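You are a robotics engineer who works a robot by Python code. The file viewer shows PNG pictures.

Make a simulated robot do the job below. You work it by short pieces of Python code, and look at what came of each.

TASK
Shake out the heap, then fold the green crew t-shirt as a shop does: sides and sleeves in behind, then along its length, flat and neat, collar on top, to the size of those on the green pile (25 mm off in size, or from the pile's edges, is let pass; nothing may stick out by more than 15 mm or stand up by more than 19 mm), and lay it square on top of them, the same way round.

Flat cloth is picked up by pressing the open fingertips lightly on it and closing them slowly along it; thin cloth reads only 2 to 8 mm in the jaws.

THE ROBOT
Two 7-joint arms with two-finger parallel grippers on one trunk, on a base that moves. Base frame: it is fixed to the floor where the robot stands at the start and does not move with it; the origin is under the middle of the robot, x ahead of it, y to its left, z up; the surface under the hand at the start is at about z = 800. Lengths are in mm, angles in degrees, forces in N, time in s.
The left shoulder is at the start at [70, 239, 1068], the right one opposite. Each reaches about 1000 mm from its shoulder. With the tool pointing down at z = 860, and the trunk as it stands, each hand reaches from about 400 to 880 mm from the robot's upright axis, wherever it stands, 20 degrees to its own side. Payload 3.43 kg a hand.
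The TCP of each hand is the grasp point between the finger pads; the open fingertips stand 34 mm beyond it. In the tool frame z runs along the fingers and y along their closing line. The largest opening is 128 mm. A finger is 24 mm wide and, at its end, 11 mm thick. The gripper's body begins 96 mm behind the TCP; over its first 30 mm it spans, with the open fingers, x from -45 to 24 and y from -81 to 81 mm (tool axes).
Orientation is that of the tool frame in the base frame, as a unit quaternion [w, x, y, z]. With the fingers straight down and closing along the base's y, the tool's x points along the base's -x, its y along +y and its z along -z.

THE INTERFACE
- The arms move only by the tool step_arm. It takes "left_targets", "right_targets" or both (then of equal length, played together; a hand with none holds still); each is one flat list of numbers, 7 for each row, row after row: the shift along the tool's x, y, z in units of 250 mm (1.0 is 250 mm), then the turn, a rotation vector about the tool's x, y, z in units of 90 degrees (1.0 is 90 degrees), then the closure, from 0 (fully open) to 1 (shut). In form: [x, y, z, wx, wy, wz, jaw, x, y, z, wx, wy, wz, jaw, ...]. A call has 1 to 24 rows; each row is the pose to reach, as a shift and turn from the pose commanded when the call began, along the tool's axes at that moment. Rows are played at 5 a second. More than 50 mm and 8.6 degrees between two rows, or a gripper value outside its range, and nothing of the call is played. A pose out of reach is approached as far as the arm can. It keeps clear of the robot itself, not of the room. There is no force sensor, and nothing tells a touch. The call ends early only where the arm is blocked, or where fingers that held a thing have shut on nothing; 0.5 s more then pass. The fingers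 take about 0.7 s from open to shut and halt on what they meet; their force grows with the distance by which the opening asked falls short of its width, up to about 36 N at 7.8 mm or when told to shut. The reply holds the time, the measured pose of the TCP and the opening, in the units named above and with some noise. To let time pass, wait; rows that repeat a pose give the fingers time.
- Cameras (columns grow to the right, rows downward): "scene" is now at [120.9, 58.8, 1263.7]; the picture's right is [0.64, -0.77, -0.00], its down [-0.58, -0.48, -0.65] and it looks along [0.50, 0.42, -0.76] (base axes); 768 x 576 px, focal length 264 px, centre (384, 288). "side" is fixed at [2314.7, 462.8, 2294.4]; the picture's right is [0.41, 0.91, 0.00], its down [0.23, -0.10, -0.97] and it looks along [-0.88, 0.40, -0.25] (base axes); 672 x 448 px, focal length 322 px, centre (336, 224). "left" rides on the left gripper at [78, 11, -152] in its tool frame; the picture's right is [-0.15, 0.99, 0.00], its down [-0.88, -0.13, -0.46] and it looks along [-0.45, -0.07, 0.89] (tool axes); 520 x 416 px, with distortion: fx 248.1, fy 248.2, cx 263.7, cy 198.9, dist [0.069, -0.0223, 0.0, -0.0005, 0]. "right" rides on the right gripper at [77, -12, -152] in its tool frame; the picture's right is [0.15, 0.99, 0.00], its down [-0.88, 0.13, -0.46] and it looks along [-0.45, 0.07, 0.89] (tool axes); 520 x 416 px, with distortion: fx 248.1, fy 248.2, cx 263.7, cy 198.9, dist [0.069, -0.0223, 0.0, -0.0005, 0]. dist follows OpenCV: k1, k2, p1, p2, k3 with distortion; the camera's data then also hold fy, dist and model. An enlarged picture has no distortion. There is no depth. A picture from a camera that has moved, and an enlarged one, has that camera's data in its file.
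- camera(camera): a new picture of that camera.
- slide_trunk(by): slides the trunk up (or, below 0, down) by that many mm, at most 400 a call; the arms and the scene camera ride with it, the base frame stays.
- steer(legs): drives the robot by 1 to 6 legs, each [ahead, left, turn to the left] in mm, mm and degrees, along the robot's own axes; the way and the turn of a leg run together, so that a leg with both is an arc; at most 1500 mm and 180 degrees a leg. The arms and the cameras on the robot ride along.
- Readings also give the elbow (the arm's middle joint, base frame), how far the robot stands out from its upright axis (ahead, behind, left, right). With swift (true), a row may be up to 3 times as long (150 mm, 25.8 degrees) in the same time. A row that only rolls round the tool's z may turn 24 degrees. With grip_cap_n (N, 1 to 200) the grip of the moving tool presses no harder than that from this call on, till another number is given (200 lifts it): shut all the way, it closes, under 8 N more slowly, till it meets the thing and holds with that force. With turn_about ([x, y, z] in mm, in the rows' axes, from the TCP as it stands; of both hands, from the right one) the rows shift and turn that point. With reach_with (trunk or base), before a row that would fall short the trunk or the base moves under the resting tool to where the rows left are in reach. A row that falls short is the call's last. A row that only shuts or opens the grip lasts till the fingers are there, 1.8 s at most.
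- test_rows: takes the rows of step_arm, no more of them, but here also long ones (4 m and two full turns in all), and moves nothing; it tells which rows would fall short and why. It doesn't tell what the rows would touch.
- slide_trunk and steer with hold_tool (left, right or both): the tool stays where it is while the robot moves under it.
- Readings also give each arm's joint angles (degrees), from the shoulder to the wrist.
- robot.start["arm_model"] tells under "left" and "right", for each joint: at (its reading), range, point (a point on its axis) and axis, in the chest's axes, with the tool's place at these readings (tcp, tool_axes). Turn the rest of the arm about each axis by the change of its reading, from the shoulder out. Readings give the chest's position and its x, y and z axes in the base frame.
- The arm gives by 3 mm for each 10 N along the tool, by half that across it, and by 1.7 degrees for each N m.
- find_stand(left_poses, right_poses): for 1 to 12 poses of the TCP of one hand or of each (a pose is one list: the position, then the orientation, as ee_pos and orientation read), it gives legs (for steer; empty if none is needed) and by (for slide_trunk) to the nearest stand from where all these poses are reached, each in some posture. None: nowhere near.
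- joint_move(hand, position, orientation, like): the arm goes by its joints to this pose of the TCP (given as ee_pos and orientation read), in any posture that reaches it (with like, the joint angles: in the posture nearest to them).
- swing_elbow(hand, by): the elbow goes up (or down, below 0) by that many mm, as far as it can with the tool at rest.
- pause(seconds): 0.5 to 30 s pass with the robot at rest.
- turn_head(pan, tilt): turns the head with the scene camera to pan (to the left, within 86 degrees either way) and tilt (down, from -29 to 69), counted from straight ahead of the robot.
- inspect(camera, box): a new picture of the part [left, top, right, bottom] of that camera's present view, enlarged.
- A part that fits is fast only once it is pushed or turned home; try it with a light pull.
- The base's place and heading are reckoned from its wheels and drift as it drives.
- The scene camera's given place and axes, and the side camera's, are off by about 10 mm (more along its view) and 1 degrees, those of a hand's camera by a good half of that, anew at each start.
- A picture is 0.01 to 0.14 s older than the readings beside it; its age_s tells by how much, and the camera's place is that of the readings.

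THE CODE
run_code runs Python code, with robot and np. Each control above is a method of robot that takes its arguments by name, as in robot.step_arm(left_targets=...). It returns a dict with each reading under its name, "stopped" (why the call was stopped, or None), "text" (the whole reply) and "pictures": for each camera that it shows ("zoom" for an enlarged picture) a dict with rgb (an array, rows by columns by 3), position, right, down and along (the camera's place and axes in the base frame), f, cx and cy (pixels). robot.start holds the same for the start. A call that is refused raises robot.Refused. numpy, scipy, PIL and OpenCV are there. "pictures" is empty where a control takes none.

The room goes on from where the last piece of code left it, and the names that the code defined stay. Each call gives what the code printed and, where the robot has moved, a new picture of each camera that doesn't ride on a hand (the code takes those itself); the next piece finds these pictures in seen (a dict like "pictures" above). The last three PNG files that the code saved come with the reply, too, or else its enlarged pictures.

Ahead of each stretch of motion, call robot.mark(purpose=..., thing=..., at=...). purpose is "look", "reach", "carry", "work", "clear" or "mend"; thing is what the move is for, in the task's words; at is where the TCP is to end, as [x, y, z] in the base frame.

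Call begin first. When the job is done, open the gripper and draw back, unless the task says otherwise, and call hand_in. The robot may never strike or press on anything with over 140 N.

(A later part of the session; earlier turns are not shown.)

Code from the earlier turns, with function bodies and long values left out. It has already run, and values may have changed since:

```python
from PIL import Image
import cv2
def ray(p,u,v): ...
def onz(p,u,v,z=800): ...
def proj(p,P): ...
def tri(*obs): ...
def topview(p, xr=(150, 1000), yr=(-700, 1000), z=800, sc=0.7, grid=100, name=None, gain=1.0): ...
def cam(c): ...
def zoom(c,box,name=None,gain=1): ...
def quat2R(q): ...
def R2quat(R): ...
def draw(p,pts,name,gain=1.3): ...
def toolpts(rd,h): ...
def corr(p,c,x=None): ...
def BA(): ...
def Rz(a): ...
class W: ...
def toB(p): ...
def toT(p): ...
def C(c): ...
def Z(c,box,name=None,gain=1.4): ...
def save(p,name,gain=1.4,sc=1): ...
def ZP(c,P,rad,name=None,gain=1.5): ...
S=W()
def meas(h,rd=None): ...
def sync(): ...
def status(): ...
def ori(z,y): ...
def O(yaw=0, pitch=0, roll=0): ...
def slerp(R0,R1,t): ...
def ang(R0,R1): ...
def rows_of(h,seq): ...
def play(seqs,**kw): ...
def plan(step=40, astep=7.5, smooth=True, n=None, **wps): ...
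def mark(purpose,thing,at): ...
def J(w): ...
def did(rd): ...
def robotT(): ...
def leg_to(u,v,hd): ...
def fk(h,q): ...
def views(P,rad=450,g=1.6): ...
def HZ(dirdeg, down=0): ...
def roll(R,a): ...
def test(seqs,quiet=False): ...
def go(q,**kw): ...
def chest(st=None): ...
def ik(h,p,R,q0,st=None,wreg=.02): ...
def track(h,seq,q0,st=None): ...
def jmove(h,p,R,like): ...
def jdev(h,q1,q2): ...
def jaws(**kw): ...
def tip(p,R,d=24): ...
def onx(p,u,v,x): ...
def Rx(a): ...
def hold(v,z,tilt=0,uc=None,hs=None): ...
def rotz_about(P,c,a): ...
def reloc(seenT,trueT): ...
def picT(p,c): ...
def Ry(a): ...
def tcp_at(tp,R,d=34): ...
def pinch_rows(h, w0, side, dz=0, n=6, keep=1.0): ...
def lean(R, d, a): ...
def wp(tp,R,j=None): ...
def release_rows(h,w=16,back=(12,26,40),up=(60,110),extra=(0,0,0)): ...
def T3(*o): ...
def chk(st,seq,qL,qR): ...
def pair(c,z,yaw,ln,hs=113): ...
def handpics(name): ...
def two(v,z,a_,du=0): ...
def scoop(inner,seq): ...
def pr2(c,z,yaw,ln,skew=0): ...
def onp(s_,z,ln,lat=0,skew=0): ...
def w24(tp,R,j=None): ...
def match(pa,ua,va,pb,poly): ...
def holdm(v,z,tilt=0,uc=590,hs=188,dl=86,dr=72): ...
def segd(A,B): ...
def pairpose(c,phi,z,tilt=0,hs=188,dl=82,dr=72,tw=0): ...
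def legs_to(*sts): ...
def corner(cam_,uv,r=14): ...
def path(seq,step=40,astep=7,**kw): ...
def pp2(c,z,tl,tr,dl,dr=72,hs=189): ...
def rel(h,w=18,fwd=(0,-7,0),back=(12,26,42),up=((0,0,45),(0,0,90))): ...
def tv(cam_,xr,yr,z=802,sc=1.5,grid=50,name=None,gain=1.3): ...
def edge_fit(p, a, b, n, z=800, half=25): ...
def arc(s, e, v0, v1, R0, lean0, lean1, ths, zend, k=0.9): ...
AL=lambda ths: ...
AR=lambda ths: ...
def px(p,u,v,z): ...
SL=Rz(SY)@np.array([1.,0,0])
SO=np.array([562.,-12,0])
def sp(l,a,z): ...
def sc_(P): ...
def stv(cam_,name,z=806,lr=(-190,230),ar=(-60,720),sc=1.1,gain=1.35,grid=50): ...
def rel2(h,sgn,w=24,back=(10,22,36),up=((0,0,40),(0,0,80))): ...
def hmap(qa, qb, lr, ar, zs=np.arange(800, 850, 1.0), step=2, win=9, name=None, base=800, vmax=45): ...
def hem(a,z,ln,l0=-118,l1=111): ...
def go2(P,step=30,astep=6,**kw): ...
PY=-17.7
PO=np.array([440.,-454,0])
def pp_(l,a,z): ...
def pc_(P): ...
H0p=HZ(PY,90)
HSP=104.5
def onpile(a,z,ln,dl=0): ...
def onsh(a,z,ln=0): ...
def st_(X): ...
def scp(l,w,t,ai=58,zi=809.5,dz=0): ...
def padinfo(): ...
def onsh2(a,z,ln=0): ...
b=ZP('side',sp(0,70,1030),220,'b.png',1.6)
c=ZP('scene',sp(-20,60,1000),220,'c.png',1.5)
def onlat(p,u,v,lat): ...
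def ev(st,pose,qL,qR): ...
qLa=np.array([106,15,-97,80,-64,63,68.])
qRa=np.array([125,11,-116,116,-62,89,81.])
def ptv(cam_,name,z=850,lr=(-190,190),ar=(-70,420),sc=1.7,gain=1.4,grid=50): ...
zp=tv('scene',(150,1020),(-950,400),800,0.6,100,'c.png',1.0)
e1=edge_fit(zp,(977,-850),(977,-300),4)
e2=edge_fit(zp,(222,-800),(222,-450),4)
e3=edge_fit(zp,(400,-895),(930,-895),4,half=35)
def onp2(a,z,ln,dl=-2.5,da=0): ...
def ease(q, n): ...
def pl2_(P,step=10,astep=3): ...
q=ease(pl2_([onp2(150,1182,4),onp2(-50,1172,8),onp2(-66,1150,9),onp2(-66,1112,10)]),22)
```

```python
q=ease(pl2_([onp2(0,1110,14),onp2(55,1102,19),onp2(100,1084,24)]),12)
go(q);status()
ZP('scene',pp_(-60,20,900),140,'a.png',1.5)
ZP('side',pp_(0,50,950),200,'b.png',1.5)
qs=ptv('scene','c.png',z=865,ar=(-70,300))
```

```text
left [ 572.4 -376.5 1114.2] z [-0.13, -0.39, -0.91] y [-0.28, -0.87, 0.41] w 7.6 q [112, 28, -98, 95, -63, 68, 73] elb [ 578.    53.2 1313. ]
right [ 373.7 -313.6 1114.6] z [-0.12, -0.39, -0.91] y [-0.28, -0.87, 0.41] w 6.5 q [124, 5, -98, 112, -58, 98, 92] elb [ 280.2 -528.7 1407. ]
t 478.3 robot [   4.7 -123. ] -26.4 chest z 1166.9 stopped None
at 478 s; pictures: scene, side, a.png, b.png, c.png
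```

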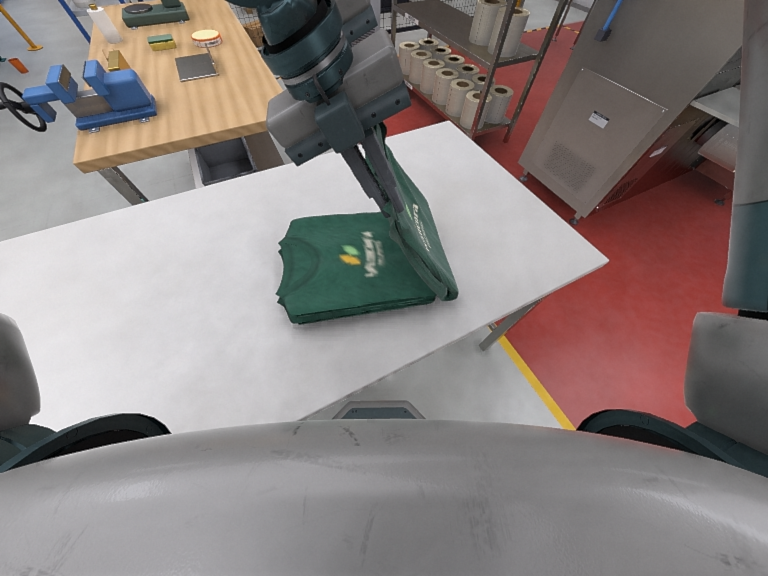

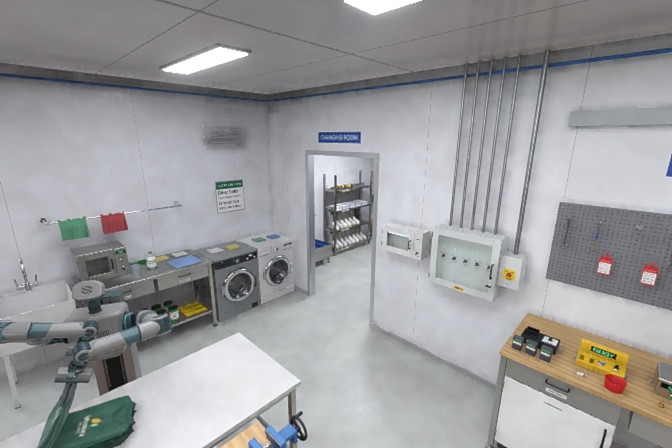

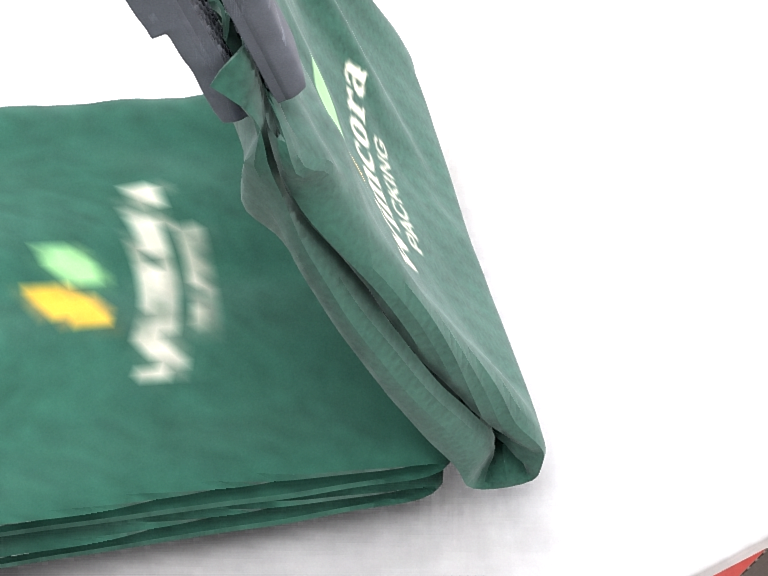

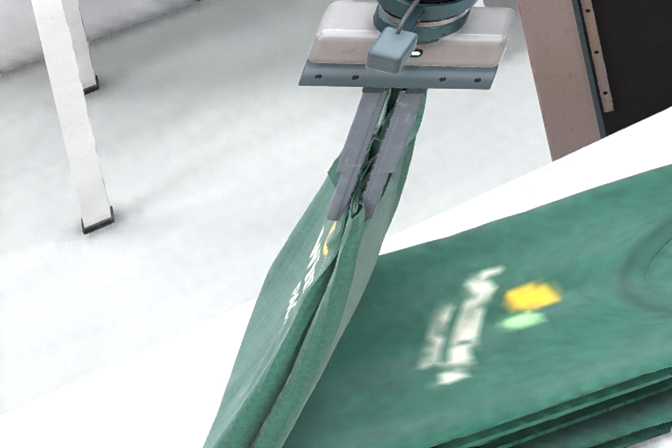

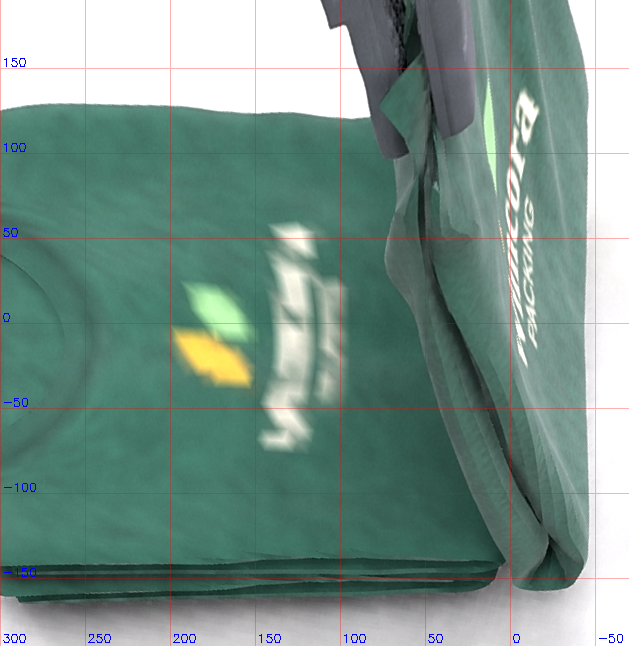

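```python
q=ease(pl2_([onp2(150,1086,30)]),5)
go(q);status()
ZP('scene',pp_(-60,30,900),140,'a.png',1.5)
ZP('side',pp_(0,80,950),200,'b.png',1.5)
qs=ptv('scene','c.png',z=865,ar=(-70,300))
```

```text
left [ 588.1 -326.4 1114.9] z [-0.15, -0.47, -0.87] y [-0.26, -0.83, 0.5] w 7.6 q [110, 37, -96, 100, -63, 66, 70] elb [ 581.5  120.8 1290. ]
right [ 389.9 -263.1 1115.1] z [-0.15, -0.47, -0.87] y [-0.26, -0.83, 0.49] w 6.5 q [128, -6, -101, 104, -54, 99, 90] elb [ 296.6 -449.3 1424. ]
t 480.0 robot [   4.7 -123. ] -26.4 chest z 1166.8 stopped None
at 481 s; pictures: scene, side, a.png, b.png, c.png
```

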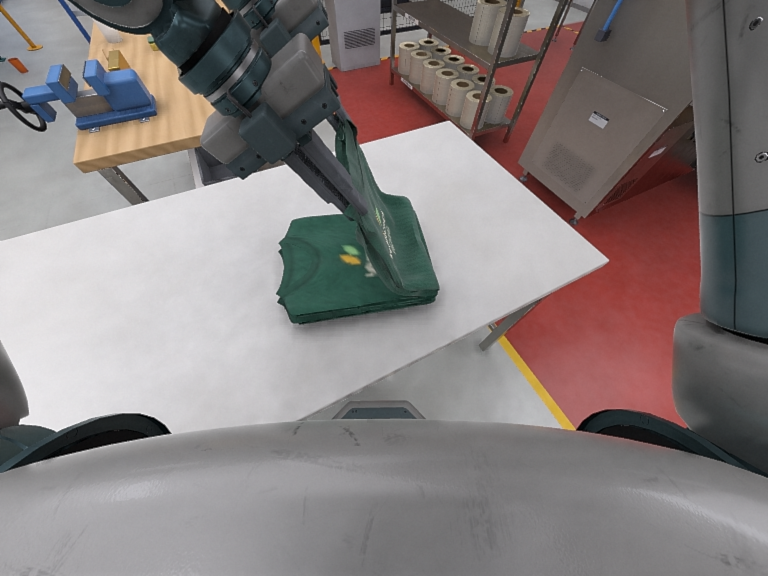

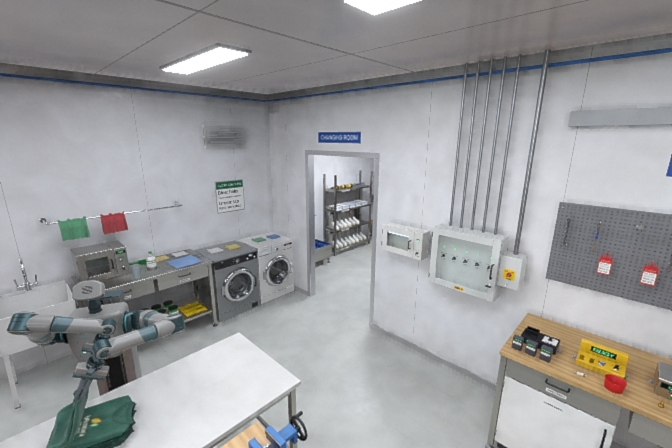

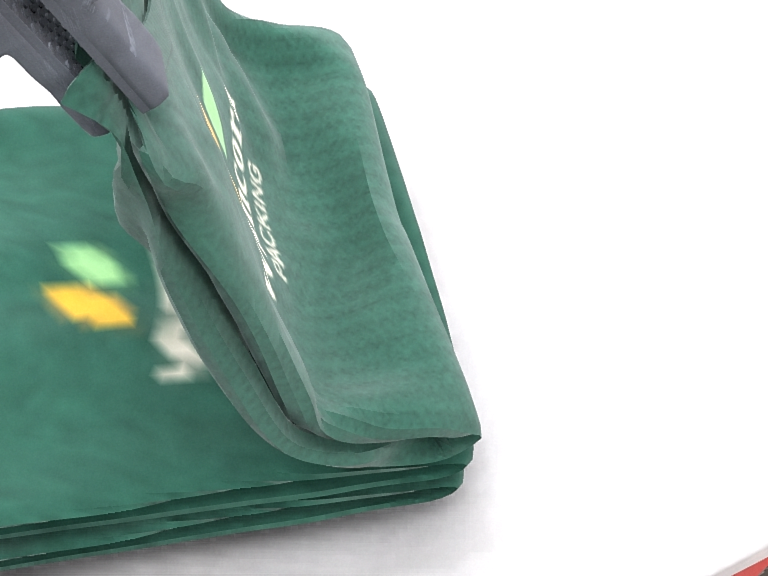

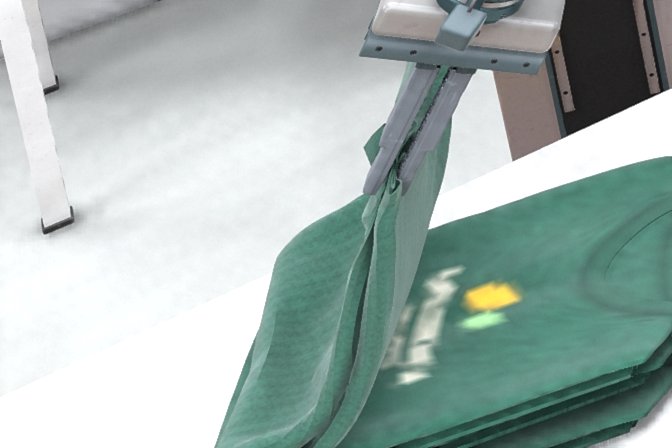

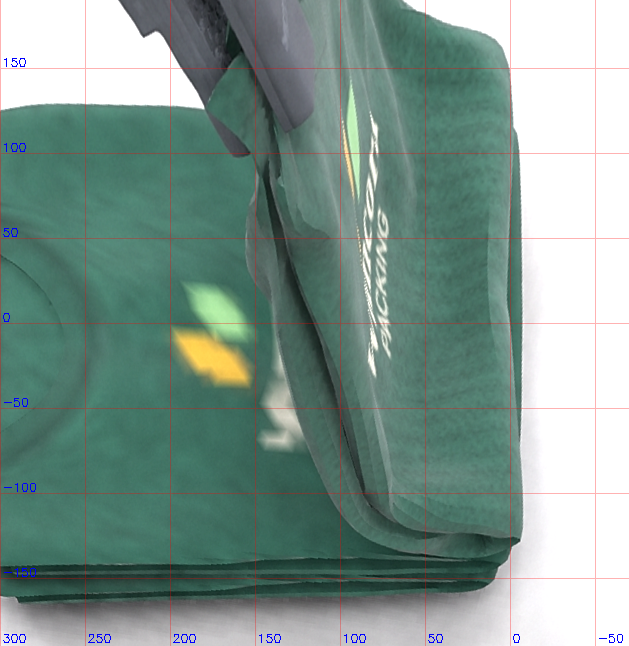

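```python
mark('carry',"green crew t-shirt",pp_(100,310,890))
if go(ease(pl2_([onp2(168,1038,32,-3.5)]),4)):
    before={h:meas(h)[0].copy() for h in('left','right')}
    rd=did(robot.steer(legs=legs_to((15,165,-26.4)),hold_tool='both'));status()
    print(rd['text'][:200]);print({h:(meas(h)[0]-before[h]).round(1) for h in before})
    print(pc_(tip(*meas('left'),34)),pc_(tip(*meas('right'),34)))
ZP('side',pp_(0,120,930),200,'b.png',1.5)
qs=ptv('scene','c.png',z=852)
```

```text
left [ 590.7 -310.9 1065.9] z [-0.16, -0.5, -0.85] y [-0.25, -0.81, 0.53] w 7.6 q [101, 1, -94, 58, -64, 64, 62] elb [ 548.2  139.4 1248. ]
right [ 391.8 -247.9 1066.2] z [-0.16, -0.5, -0.85] y [-0.26, -0.81, 0.53] w 6.5 q [124, 24, -117, 116, -75, 98, 73] elb [ 212.7 -363.7 1384. ]
t 488.6 robot [ 16.1 163.7] -26.3 chest z 1166.5 stopped None
t: 488.6
left_ee_pos: [673.9, -32.8, 1065.9]
left_orientation: [0.274, 0.96, 0.059, 0.015]
left_gripper_width: 7.6
left_joint angles: [101.2, 1.3, -94.2, 57.8, -64.1, 63.9, 61.9]
left_elbow: [448.0, 3
{'left': array([-2.5, -3.5, -0.5]), 'right': array([-2.5, -3.9, -0.6])}
(100.0, 164.2) (-108.5, 163.8)
at 489 s; pictures: scene, side, b.png, c.png
```

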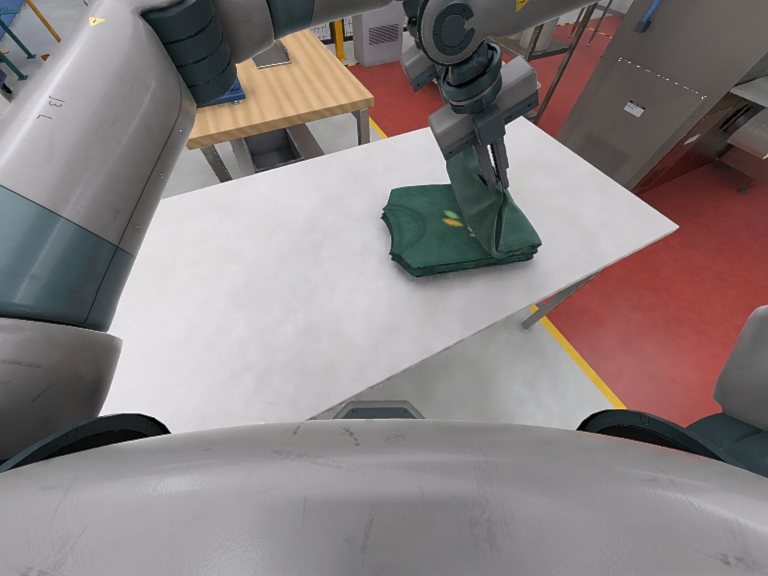

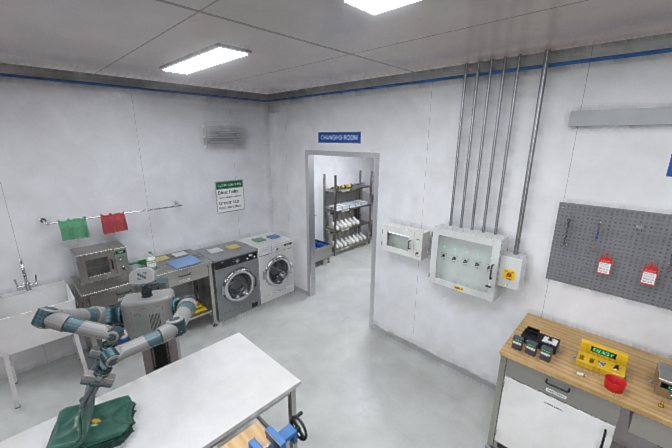

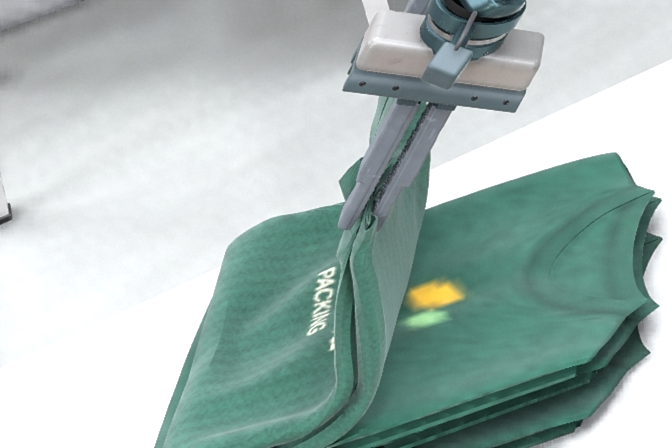

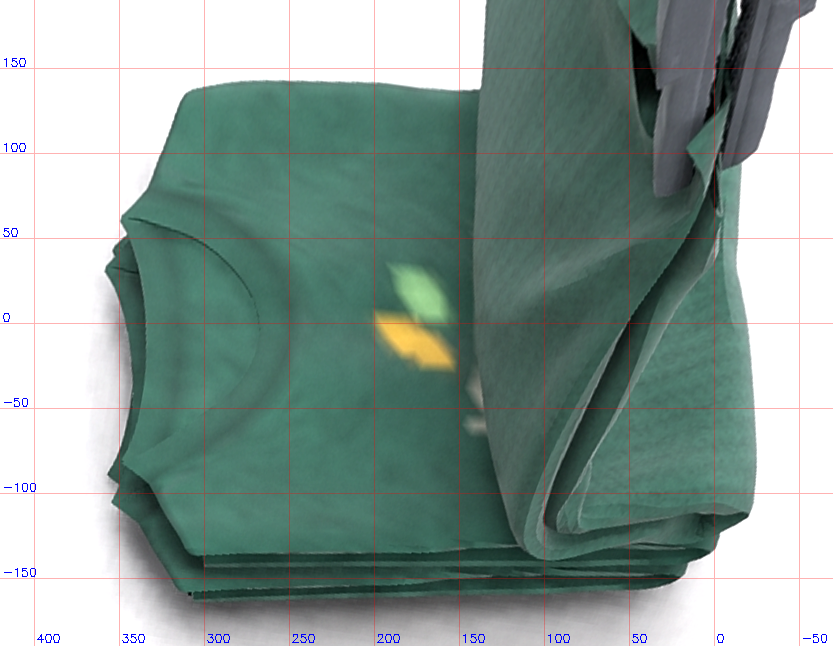

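```python
q=ease(pl2_([onp2(208,975,41,-3),onp2(241,928,49,-3),onp2(268,893,56,-3)]),11)
go(q);status()
ZP('side',pp_(0,220,880),190,'a.png',1.5)
qs=ptv('scene','b.png',z=870)
p=C('left'); save(p,'c.png',1.4,1.3)
```

```text
left [ 627.6 -201.4  912.1] z [-0.25, -0.79, -0.56] y [-0.17, -0.53, 0.83] w 7.2 q [77, 26, -86, 80, -65, 38, 44] elb [ 598.9  312.9 1077. ]
right [ 427.6 -137.9  912.1] z [-0.25, -0.79, -0.56] y [-0.17, -0.53, 0.83] w 6.5 q [106, -8, -128, 101, -78, 104, 90] elb [ 375.1 -183.9 1266. ]
t 491.4 robot [ 16.2 163.5] -26.3 chest z 1166.1 stopped None
at 492 s; pictures: scene, side, a.png, b.png, c.png
```

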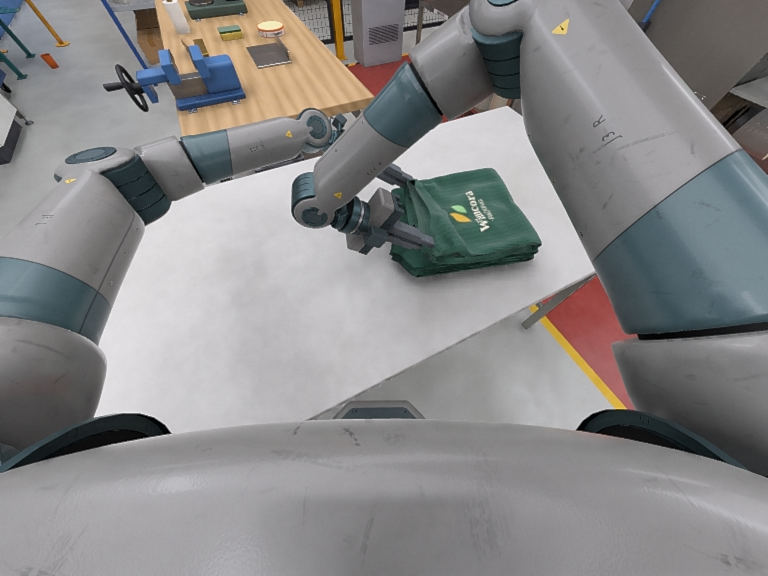

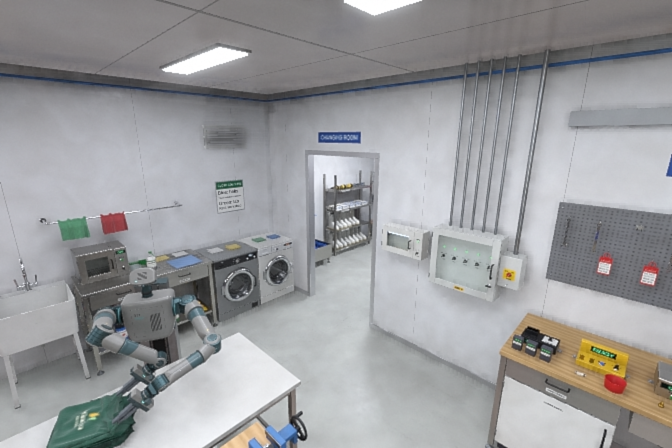

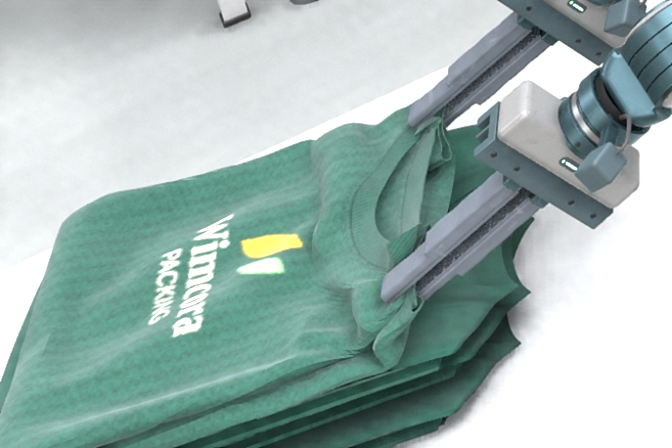

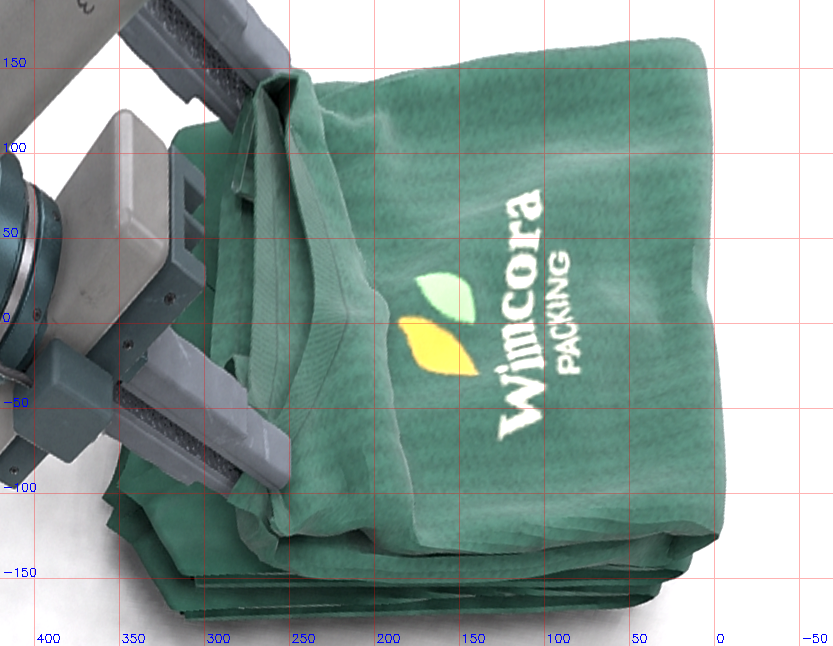

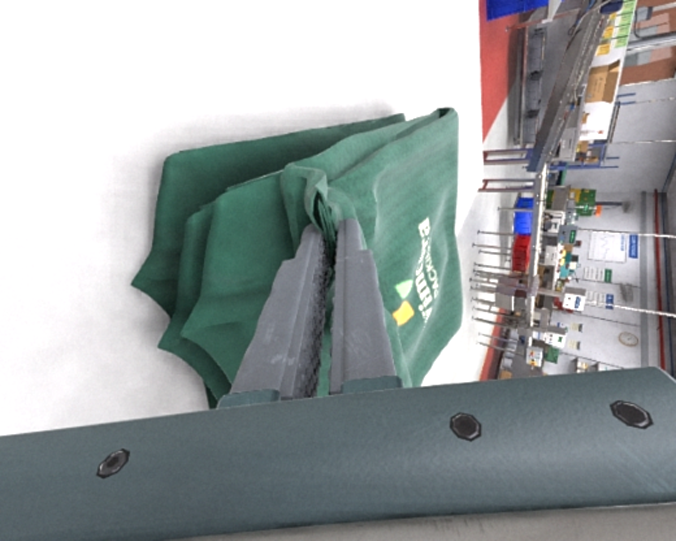

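```python
q=ease(pl2_([onp2(283,882,59,-3),onp2(294,872,61,-3)],4,1),5)
go(q);status()
ZP('side',pp_(0,200,880),190,'a.png',1.5)
qs=ptv('scene','b.png',z=870)
qd=ptv('side','c.png',z=870)
```

```text
left [ 635.7 -175.2  890.2] z [-0.27, -0.84, -0.48] y [-0.15, -0.45, 0.88] w 8.0 q [70, 29, -81, 81, -61, 38, 35] elb [ 590.7  343.1 1038. ]
right [ 436.1 -112.1  888.3] z [-0.27, -0.84, -0.48] y [-0.15, -0.46, 0.88] w 6.8 q [102, -15, -131, 94, -77, 107, 90] elb [ 390.2 -141.3 1232. ]
t 493.8 robot [ 16.2 163.5] -26.3 chest z 1166.1 stopped None
at 495 s; pictures: scene, side, a.png, b.png, c.png
```

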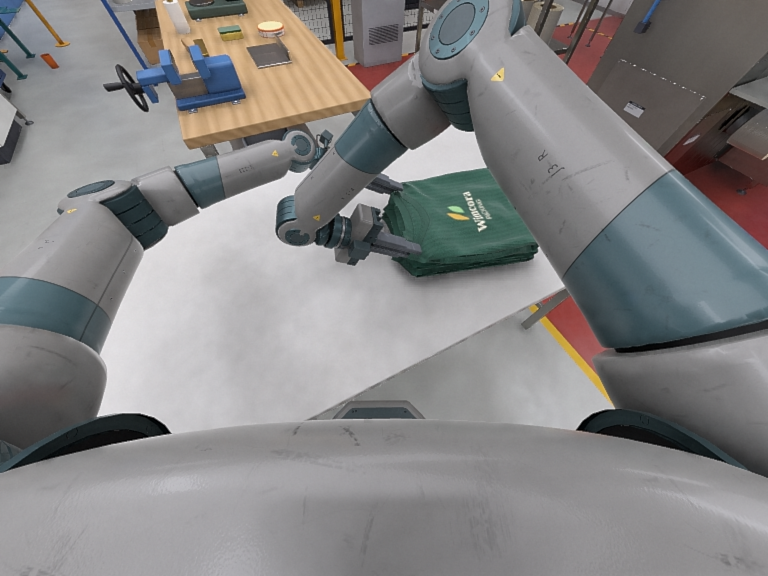

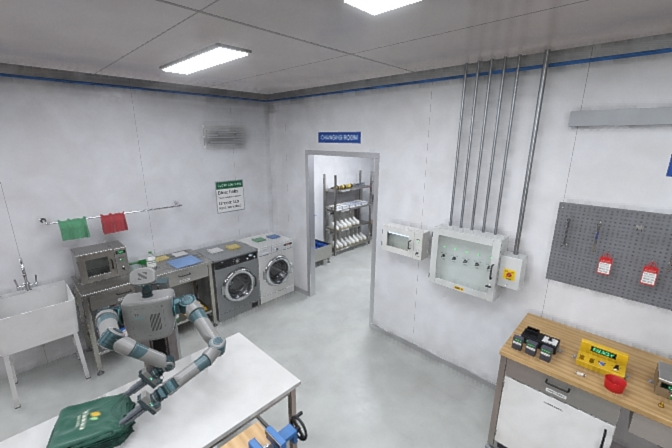

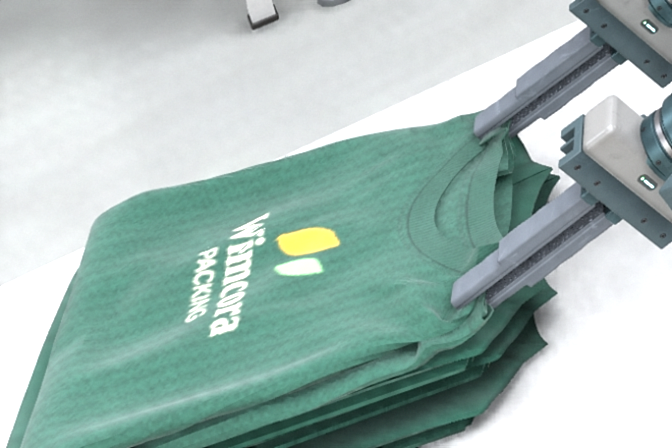

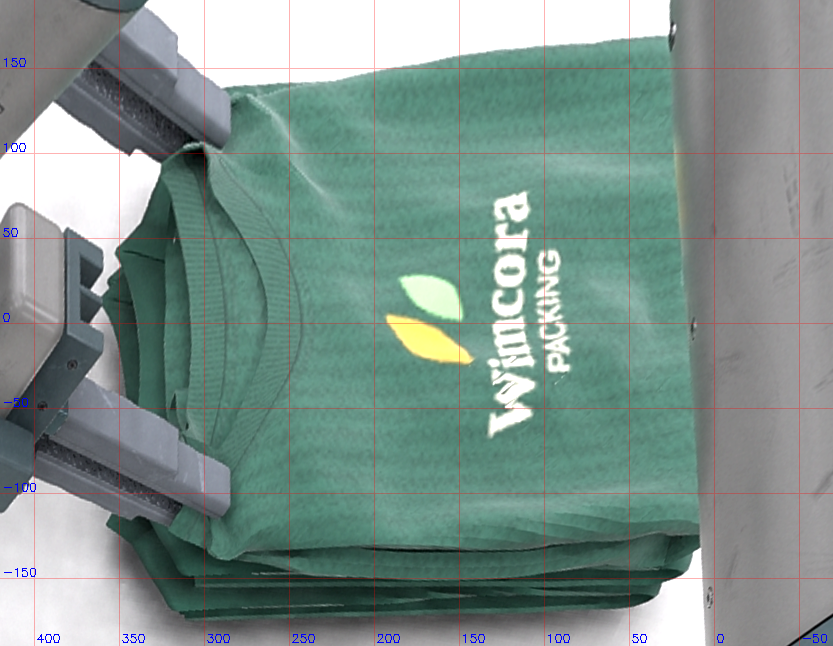

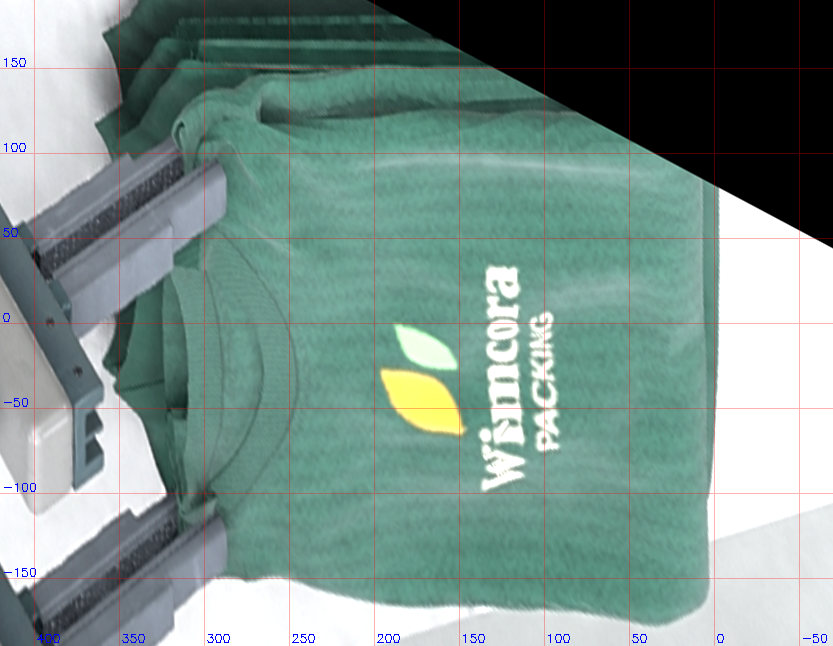

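```python
def rel3(h,w=20):
    p,R=S.cmd[h];s=R[:,1]*(w-7)/2;out=[(p+s*.6,R,J(14)),(p+s,R,J(w))]
    fl=-R[:,2].copy();fl[2]=.25;fl/=np.linalg.norm(fl)
    for d,da in ((10,0),(22,0),(34,2),(46,5),(58,10)):
        R2=lean(R,PY-90,-da);out.append((tip(p+s+fl*d,R,34)-R2[:,2]*34,R2,J(w)))
    t=tip(p+s+fl*58,R,34)
    for dz,da in ((25,17),(55,24)):
        R2=lean(R,PY-90,-da);out.append((t+[0,0,dz]-R2[:,2]*34,R2,J(w)))
    return out
q={h:rel3(h) for h in('left','right')}
mark('clear',"green crew t-shirt",q['left'][-1][0])
go(q);status()
ZP('side',pp_(0,200,880),190,'a.png',1.5)
qs=ptv('scene','b.png',z=870)
qd=ptv('side','c.png',z=870)
```

```text
left [ 648.1 -134.6  975.2] z [-0.18, -0.58, -0.8] y [-0.24, -0.76, 0.6] w 19.8 q [92, 29, -93, 85, -70, 55, 58] elb [ 609.9  332.2 1178. ]
right [449.4 -70.5 975.7] z [-0.18, -0.58, -0.8] y [-0.24, -0.76, 0.6] w 19.8 q [112, -4, -114, 102, -73, 100, 88] elb [ 354.  -208.4 1313. ]
t 498.2 robot [ 16.2 163.5] -26.3 chest z 1166.0 stopped None
at 498 s; pictures: scene, side, a.png, b.png, c.png
```

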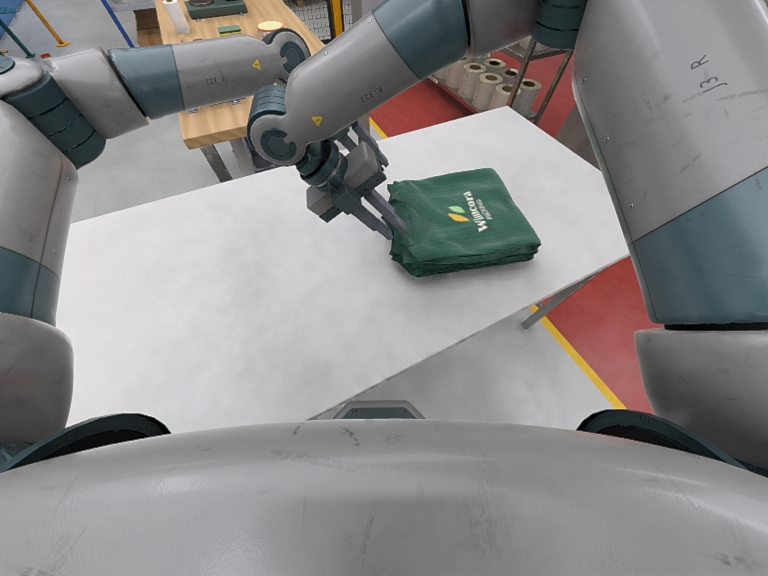

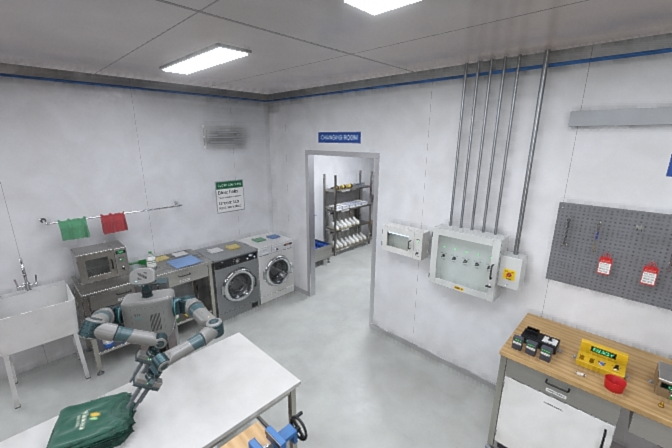

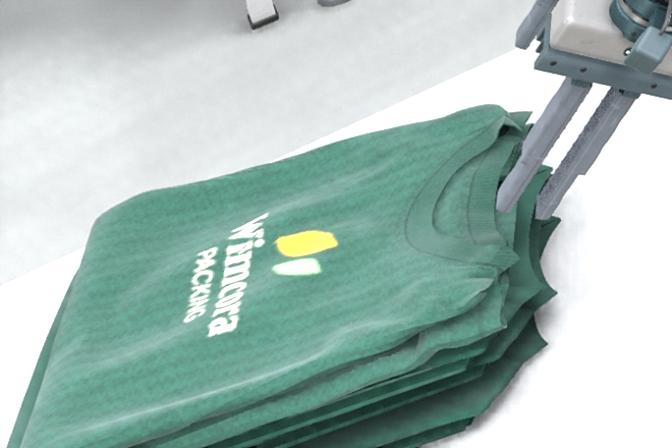

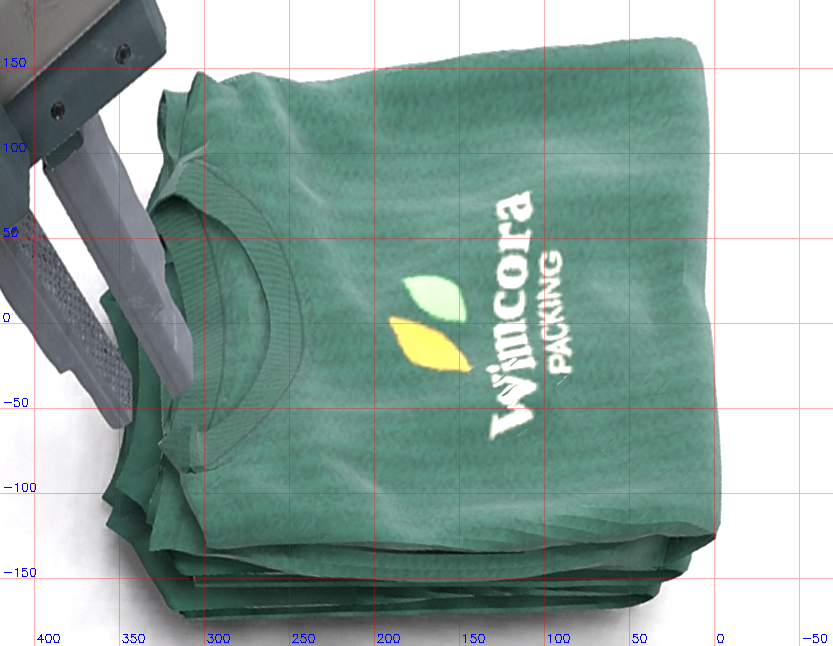

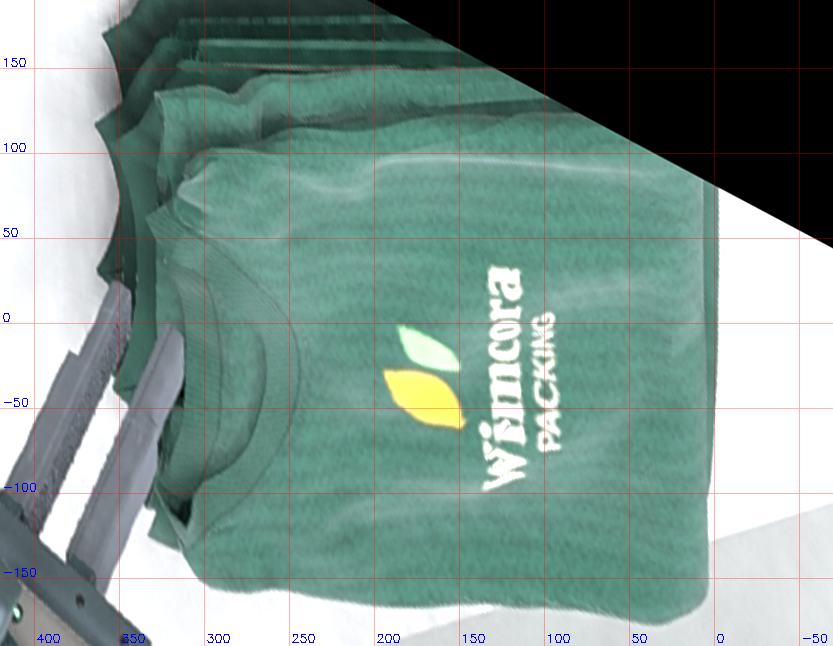

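```python
l=C('left');r=C('right')
save(l,'a.png',1.5,1.5);save(r,'b.png',1.5,1.5)
def toP(zp):
    q=dict(zp);Rm=Rz(-PY);q['position']=Rm@(np.array(zp['position'])-PO)
    for k in('right','down','along'): q[k]=Rm@np.array(zp[k])
    return q
ZP('scene',pp_(0,170,870),170,'c.png',1.5)
print({k:toP(v)['position'].round() for k,v in dict(l=l,r=r,s=C('scene'),d=C('side')).items()})
```

```text
{'l': array([ 175.,  437., 1095.]), 'r': array([ -28.,  470., 1094.]), 's': array([-470.,  436., 1349.]), 'd': array([1774.,  631., 2292.])}
at 498 s; pictures: a.png, b.png, c.png
```

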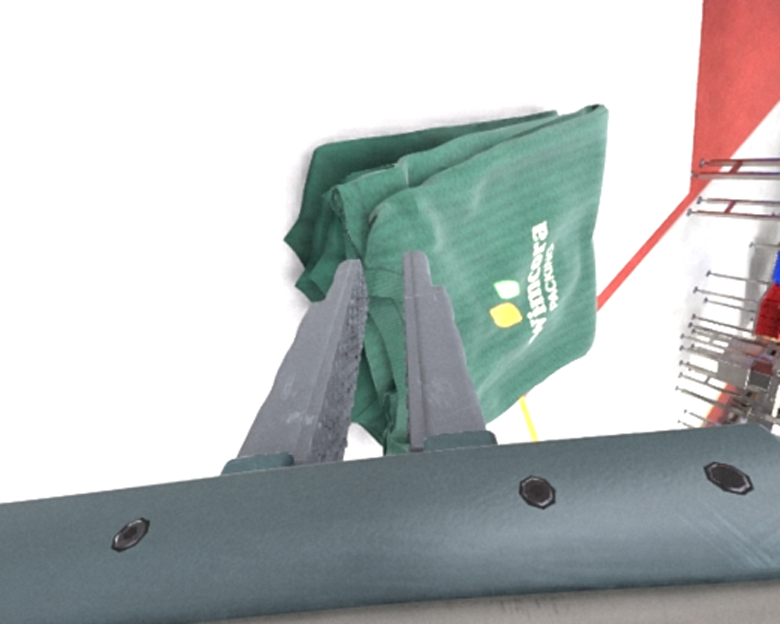

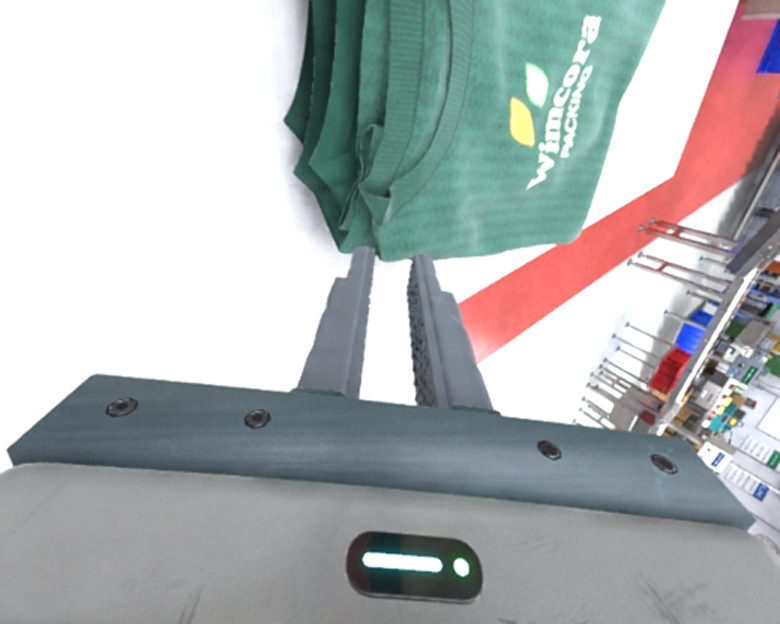

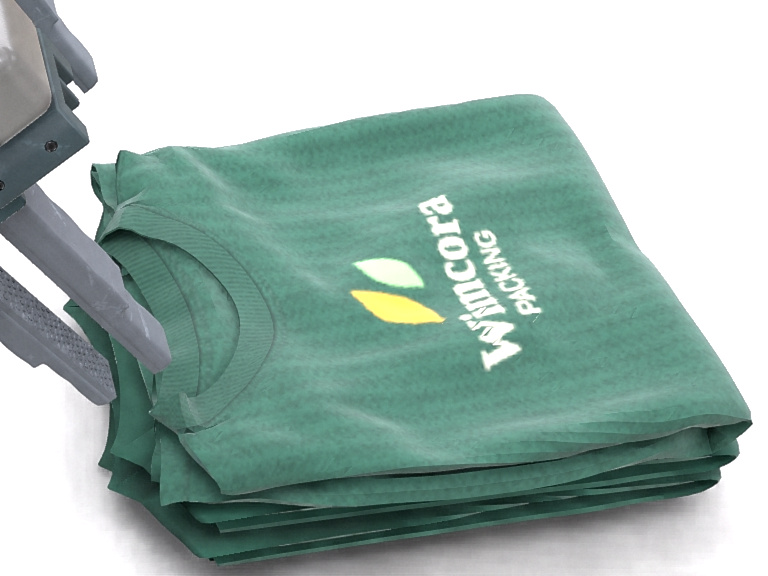

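```python
def tiles(cam_,z=880,lr=(-160,160),ar=(-20,360),nl=2,na=2):
    out=[];ls=np.linspace(*lr,nl+1);as_=np.linspace(*ar,na+1)
    for i in range(nl):
        for j in range(na):
            P=np.array([pp_(l_,a_,zz) for l_ in(ls[i]-25,ls[i+1]+25) for a_ in(as_[j]-25,as_[j+1]+25) for zz in(z-25,z+25)])
            p=C(cam_);uv=proj(p,P);H,Wd=p['rgb'].shape[:2]
            b=[max(0,uv[:,0].min()),max(0,uv[:,1].min()),min(Wd,uv[:,0].max()),min(H,uv[:,1].max())]
            out.append(toP(Z(cam_,b)))
    return out
def sweep(qs_,lr=(-160,160),ar=(-20,360),zs=np.arange(850,912,1.),sc=1.0,s1=1.0,s2=5,win=9):
    cost=[]
    for z in zs:
        ims=[];ms=[]
        for q in qs_:
            im=topview(q,lr,ar,z,sc,0).astype(np.float32);g=im[...,1]
            m=((im[...,1]>im[...,0]*1.15)&(g>8)).astype(np.float32);m=cv2.erode(m,np.ones((5,5)))
            lg=np.log(g+5);a=cv2.GaussianBlur(lg*m,(0,0),s1)/(cv2.GaussianBlur(m,(0,0),s1)+1e-3);b=cv2.GaussianBlur(lg*m,(0,0),s2)/(cv2.GaussianBlur(m,(0,0),s2)+1e-3)
            d=(a-b)*m;d=d/np.sqrt(cv2.GaussianBlur(d*d,(0,0),4)+1e-5);ims.append(d)
        c=0
        for i in range(len(ims)):
            for j in range(i): c=c+ims[i]*ims[j]
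        cost.append(cv2.GaussianBlur(c,(0,0),win))
    cost=np.array(cost);cost=(cost+np.roll(cost,1,0)*.5+np.roll(cost,-1,0)*.5)/2
    return zs[cost.argmax(0)],cost.max(0)
def showh(Hm,Cm,name,lr=(-160,160),ar=(-20,360),th=.15,sc=1.0):
    v=np.clip((Hm-860)/45*255,0,255).astype(np.uint8);im=cv2.applyColorMap(v,cv2.COLORMAP_JET)[...,::-1].copy();im[Cm<th]=128
    im=cv2.resize(im,None,fx=2.2/sc,fy=2.2/sc,interpolation=cv2.INTER_NEAREST)
    for l_ in range(-120,121,30):
        for a_ in range(15,330,30):
            i,j=int((lr[1]-l_)*sc),int((ar[1]-a_)*sc)
            if Cm[i,j]>=th: cv2.putText(im,str(int(Hm[i,j]-800)),(int(j*2.2/sc)-10,int(i*2.2/sc)+5),0,.5,(0,0,0),1)
    Image.fromarray(im).save(name)
qa=tiles('scene',nl=1,na=1)[0];qb=tiles('side',nl=1,na=1)[0]
qr=toP(ZP('right',pp_(0,170,880),170));ql=toP(ZP('left',pp_(0,170,880),170))
Hm,Cm=sweep([qa,qb]);showh(Hm,Cm,'a.png')
Hm2,Cm2=sweep([qa,qb,qr,ql]);showh(Hm2,Cm2,'b.png',th=.25)
```

```text
at 498 s; pictures: a.png, b.png
```

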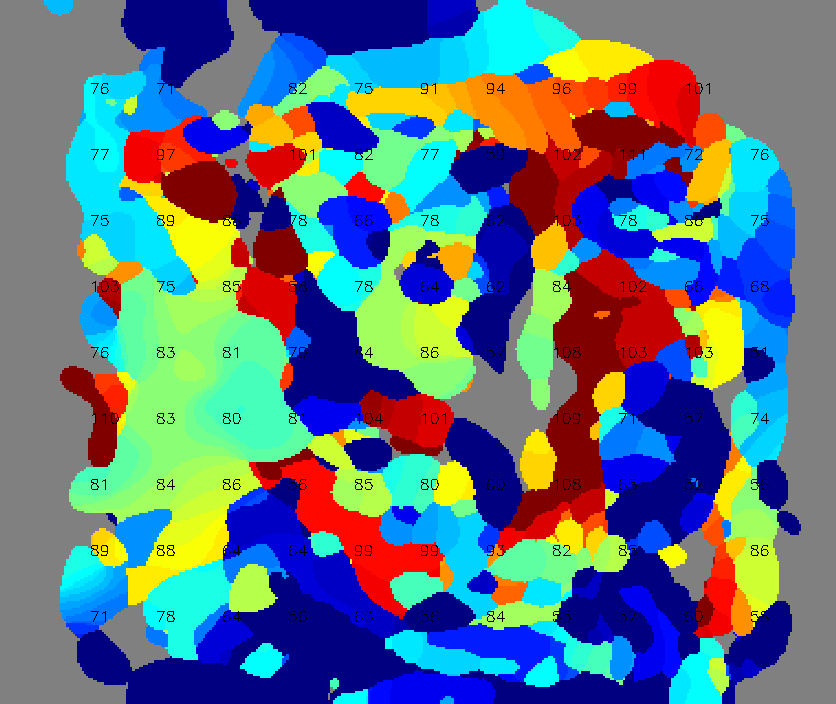

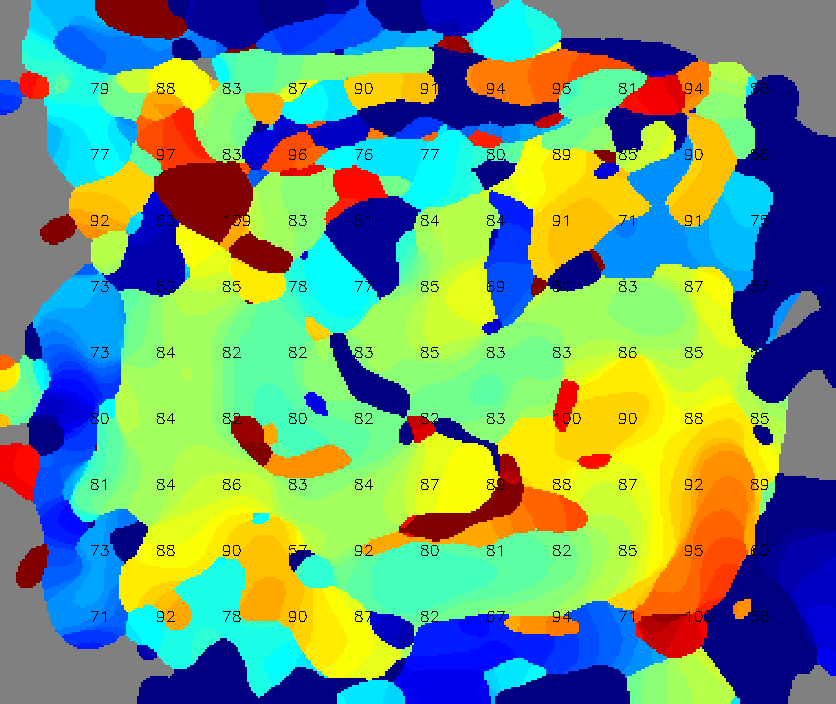

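```python
mark('work',"green crew t-shirt",pp_(0,15,900))
did(robot.steer(legs=legs_to((-25,-135,-17.7))));status()
KL=HZ(PY-90,90);KR=HZ(PY+90,90)
q1=plan(40,8,left=[wp(pp_(110,300,965),lean(HZ(PY-30,90),PY-90,22),J(40)),wp(pp_(0,315,975),KL,J(100))],right=[wp(pp_(-60,90,965),lean(HZ(PY+30,90),PY-90,22),J(40)),wp(pp_(0,20,975),KR,J(100))])
print([round(np.linalg.norm(a[0]-b[0])) for a,b in zip(q1['left'],q1['right'])])
print([round(min(tip(*a[:2],34)[2],tip(*b[:2],34)[2])) for a,b in zip(q1['left'],q1['right'])])
test(q1)
```

```text
left [ 647.4 -329.2  975.4] z [-0.09, -0.6, -0.8] y [-0.12, -0.79, 0.6] w 19.8 q [92, 29, -93, 85, -70, 55, 59] elb [ 535.2  125.5 1178. ]
right [ 441.2 -297.3  975.5] z [-0.09, -0.6, -0.8] y [-0.12, -0.79, 0.6] w 19.8 q [112, -4, -114, 102, -73, 100, 88] elb [ 368.6 -448.2 1313. ]
t 500.8 robot [ -26.5 -142.5] -17.0 chest z 1166.0 stopped None
[210, 216, 227, 242, 257, 265, 265, 264, 265, 267, 272, 278, 286, 295]
[951, 954, 957, 960, 963, 965, 966, 967, 969, 970, 971, 972, 974, 975]
14 rows: every row is in reach
at 501 s; pictures: scene, side
```

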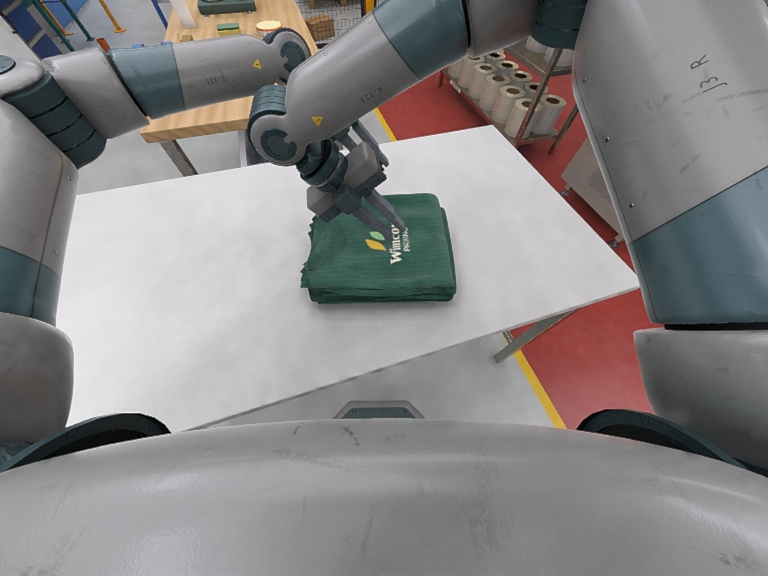

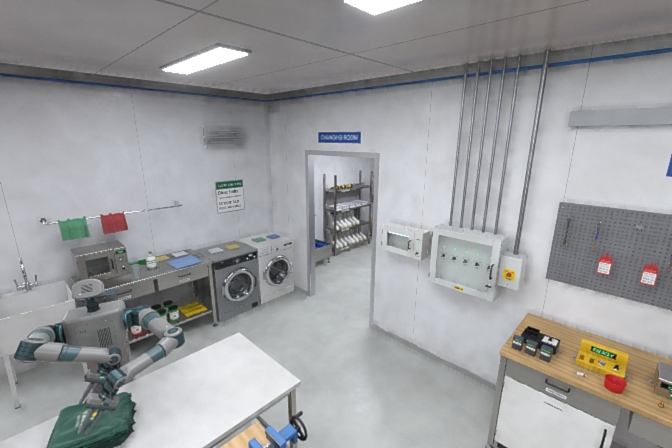

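```python
go(q1);status()
ql=ptv('left','a.png',z=872,ar=(100,400),lr=(-170,170),sc=2.3,grid=20)
qr=ptv('right','b.png',z=872,ar=(-60,240),lr=(-170,170),sc=2.3,grid=20)
ZP('scene',pp_(0,170,870),170,'c.png',1.5)
print(ql['position'],qr['position'])
```

```text
left [ 535.7 -153.4 1008.7] z [0.0, 0.0, -1.0] y [-0.95, 0.3, 0.0] w 99.9 q [103, 36, -95, 113, -79, 89, -15] elb [ 515.2  185.2 1248. ]
right [ 445.8 -435.  1009.2] z [0.0, -0.0, -1.0] y [0.95, -0.3, 0.0] w 99.9 q [105, 36, -96, 114, -78, 88, -13] elb [ 241.6 -706.8 1255. ]
t 504.2 robot [ -26.5 -142.5] -17.0 chest z 1165.4 stopped None
[ -16.8  241.8 1146.4] [ -11.    99.5 1165.7]
at 504 s; pictures: scene, side, a.png, b.png, c.png
```

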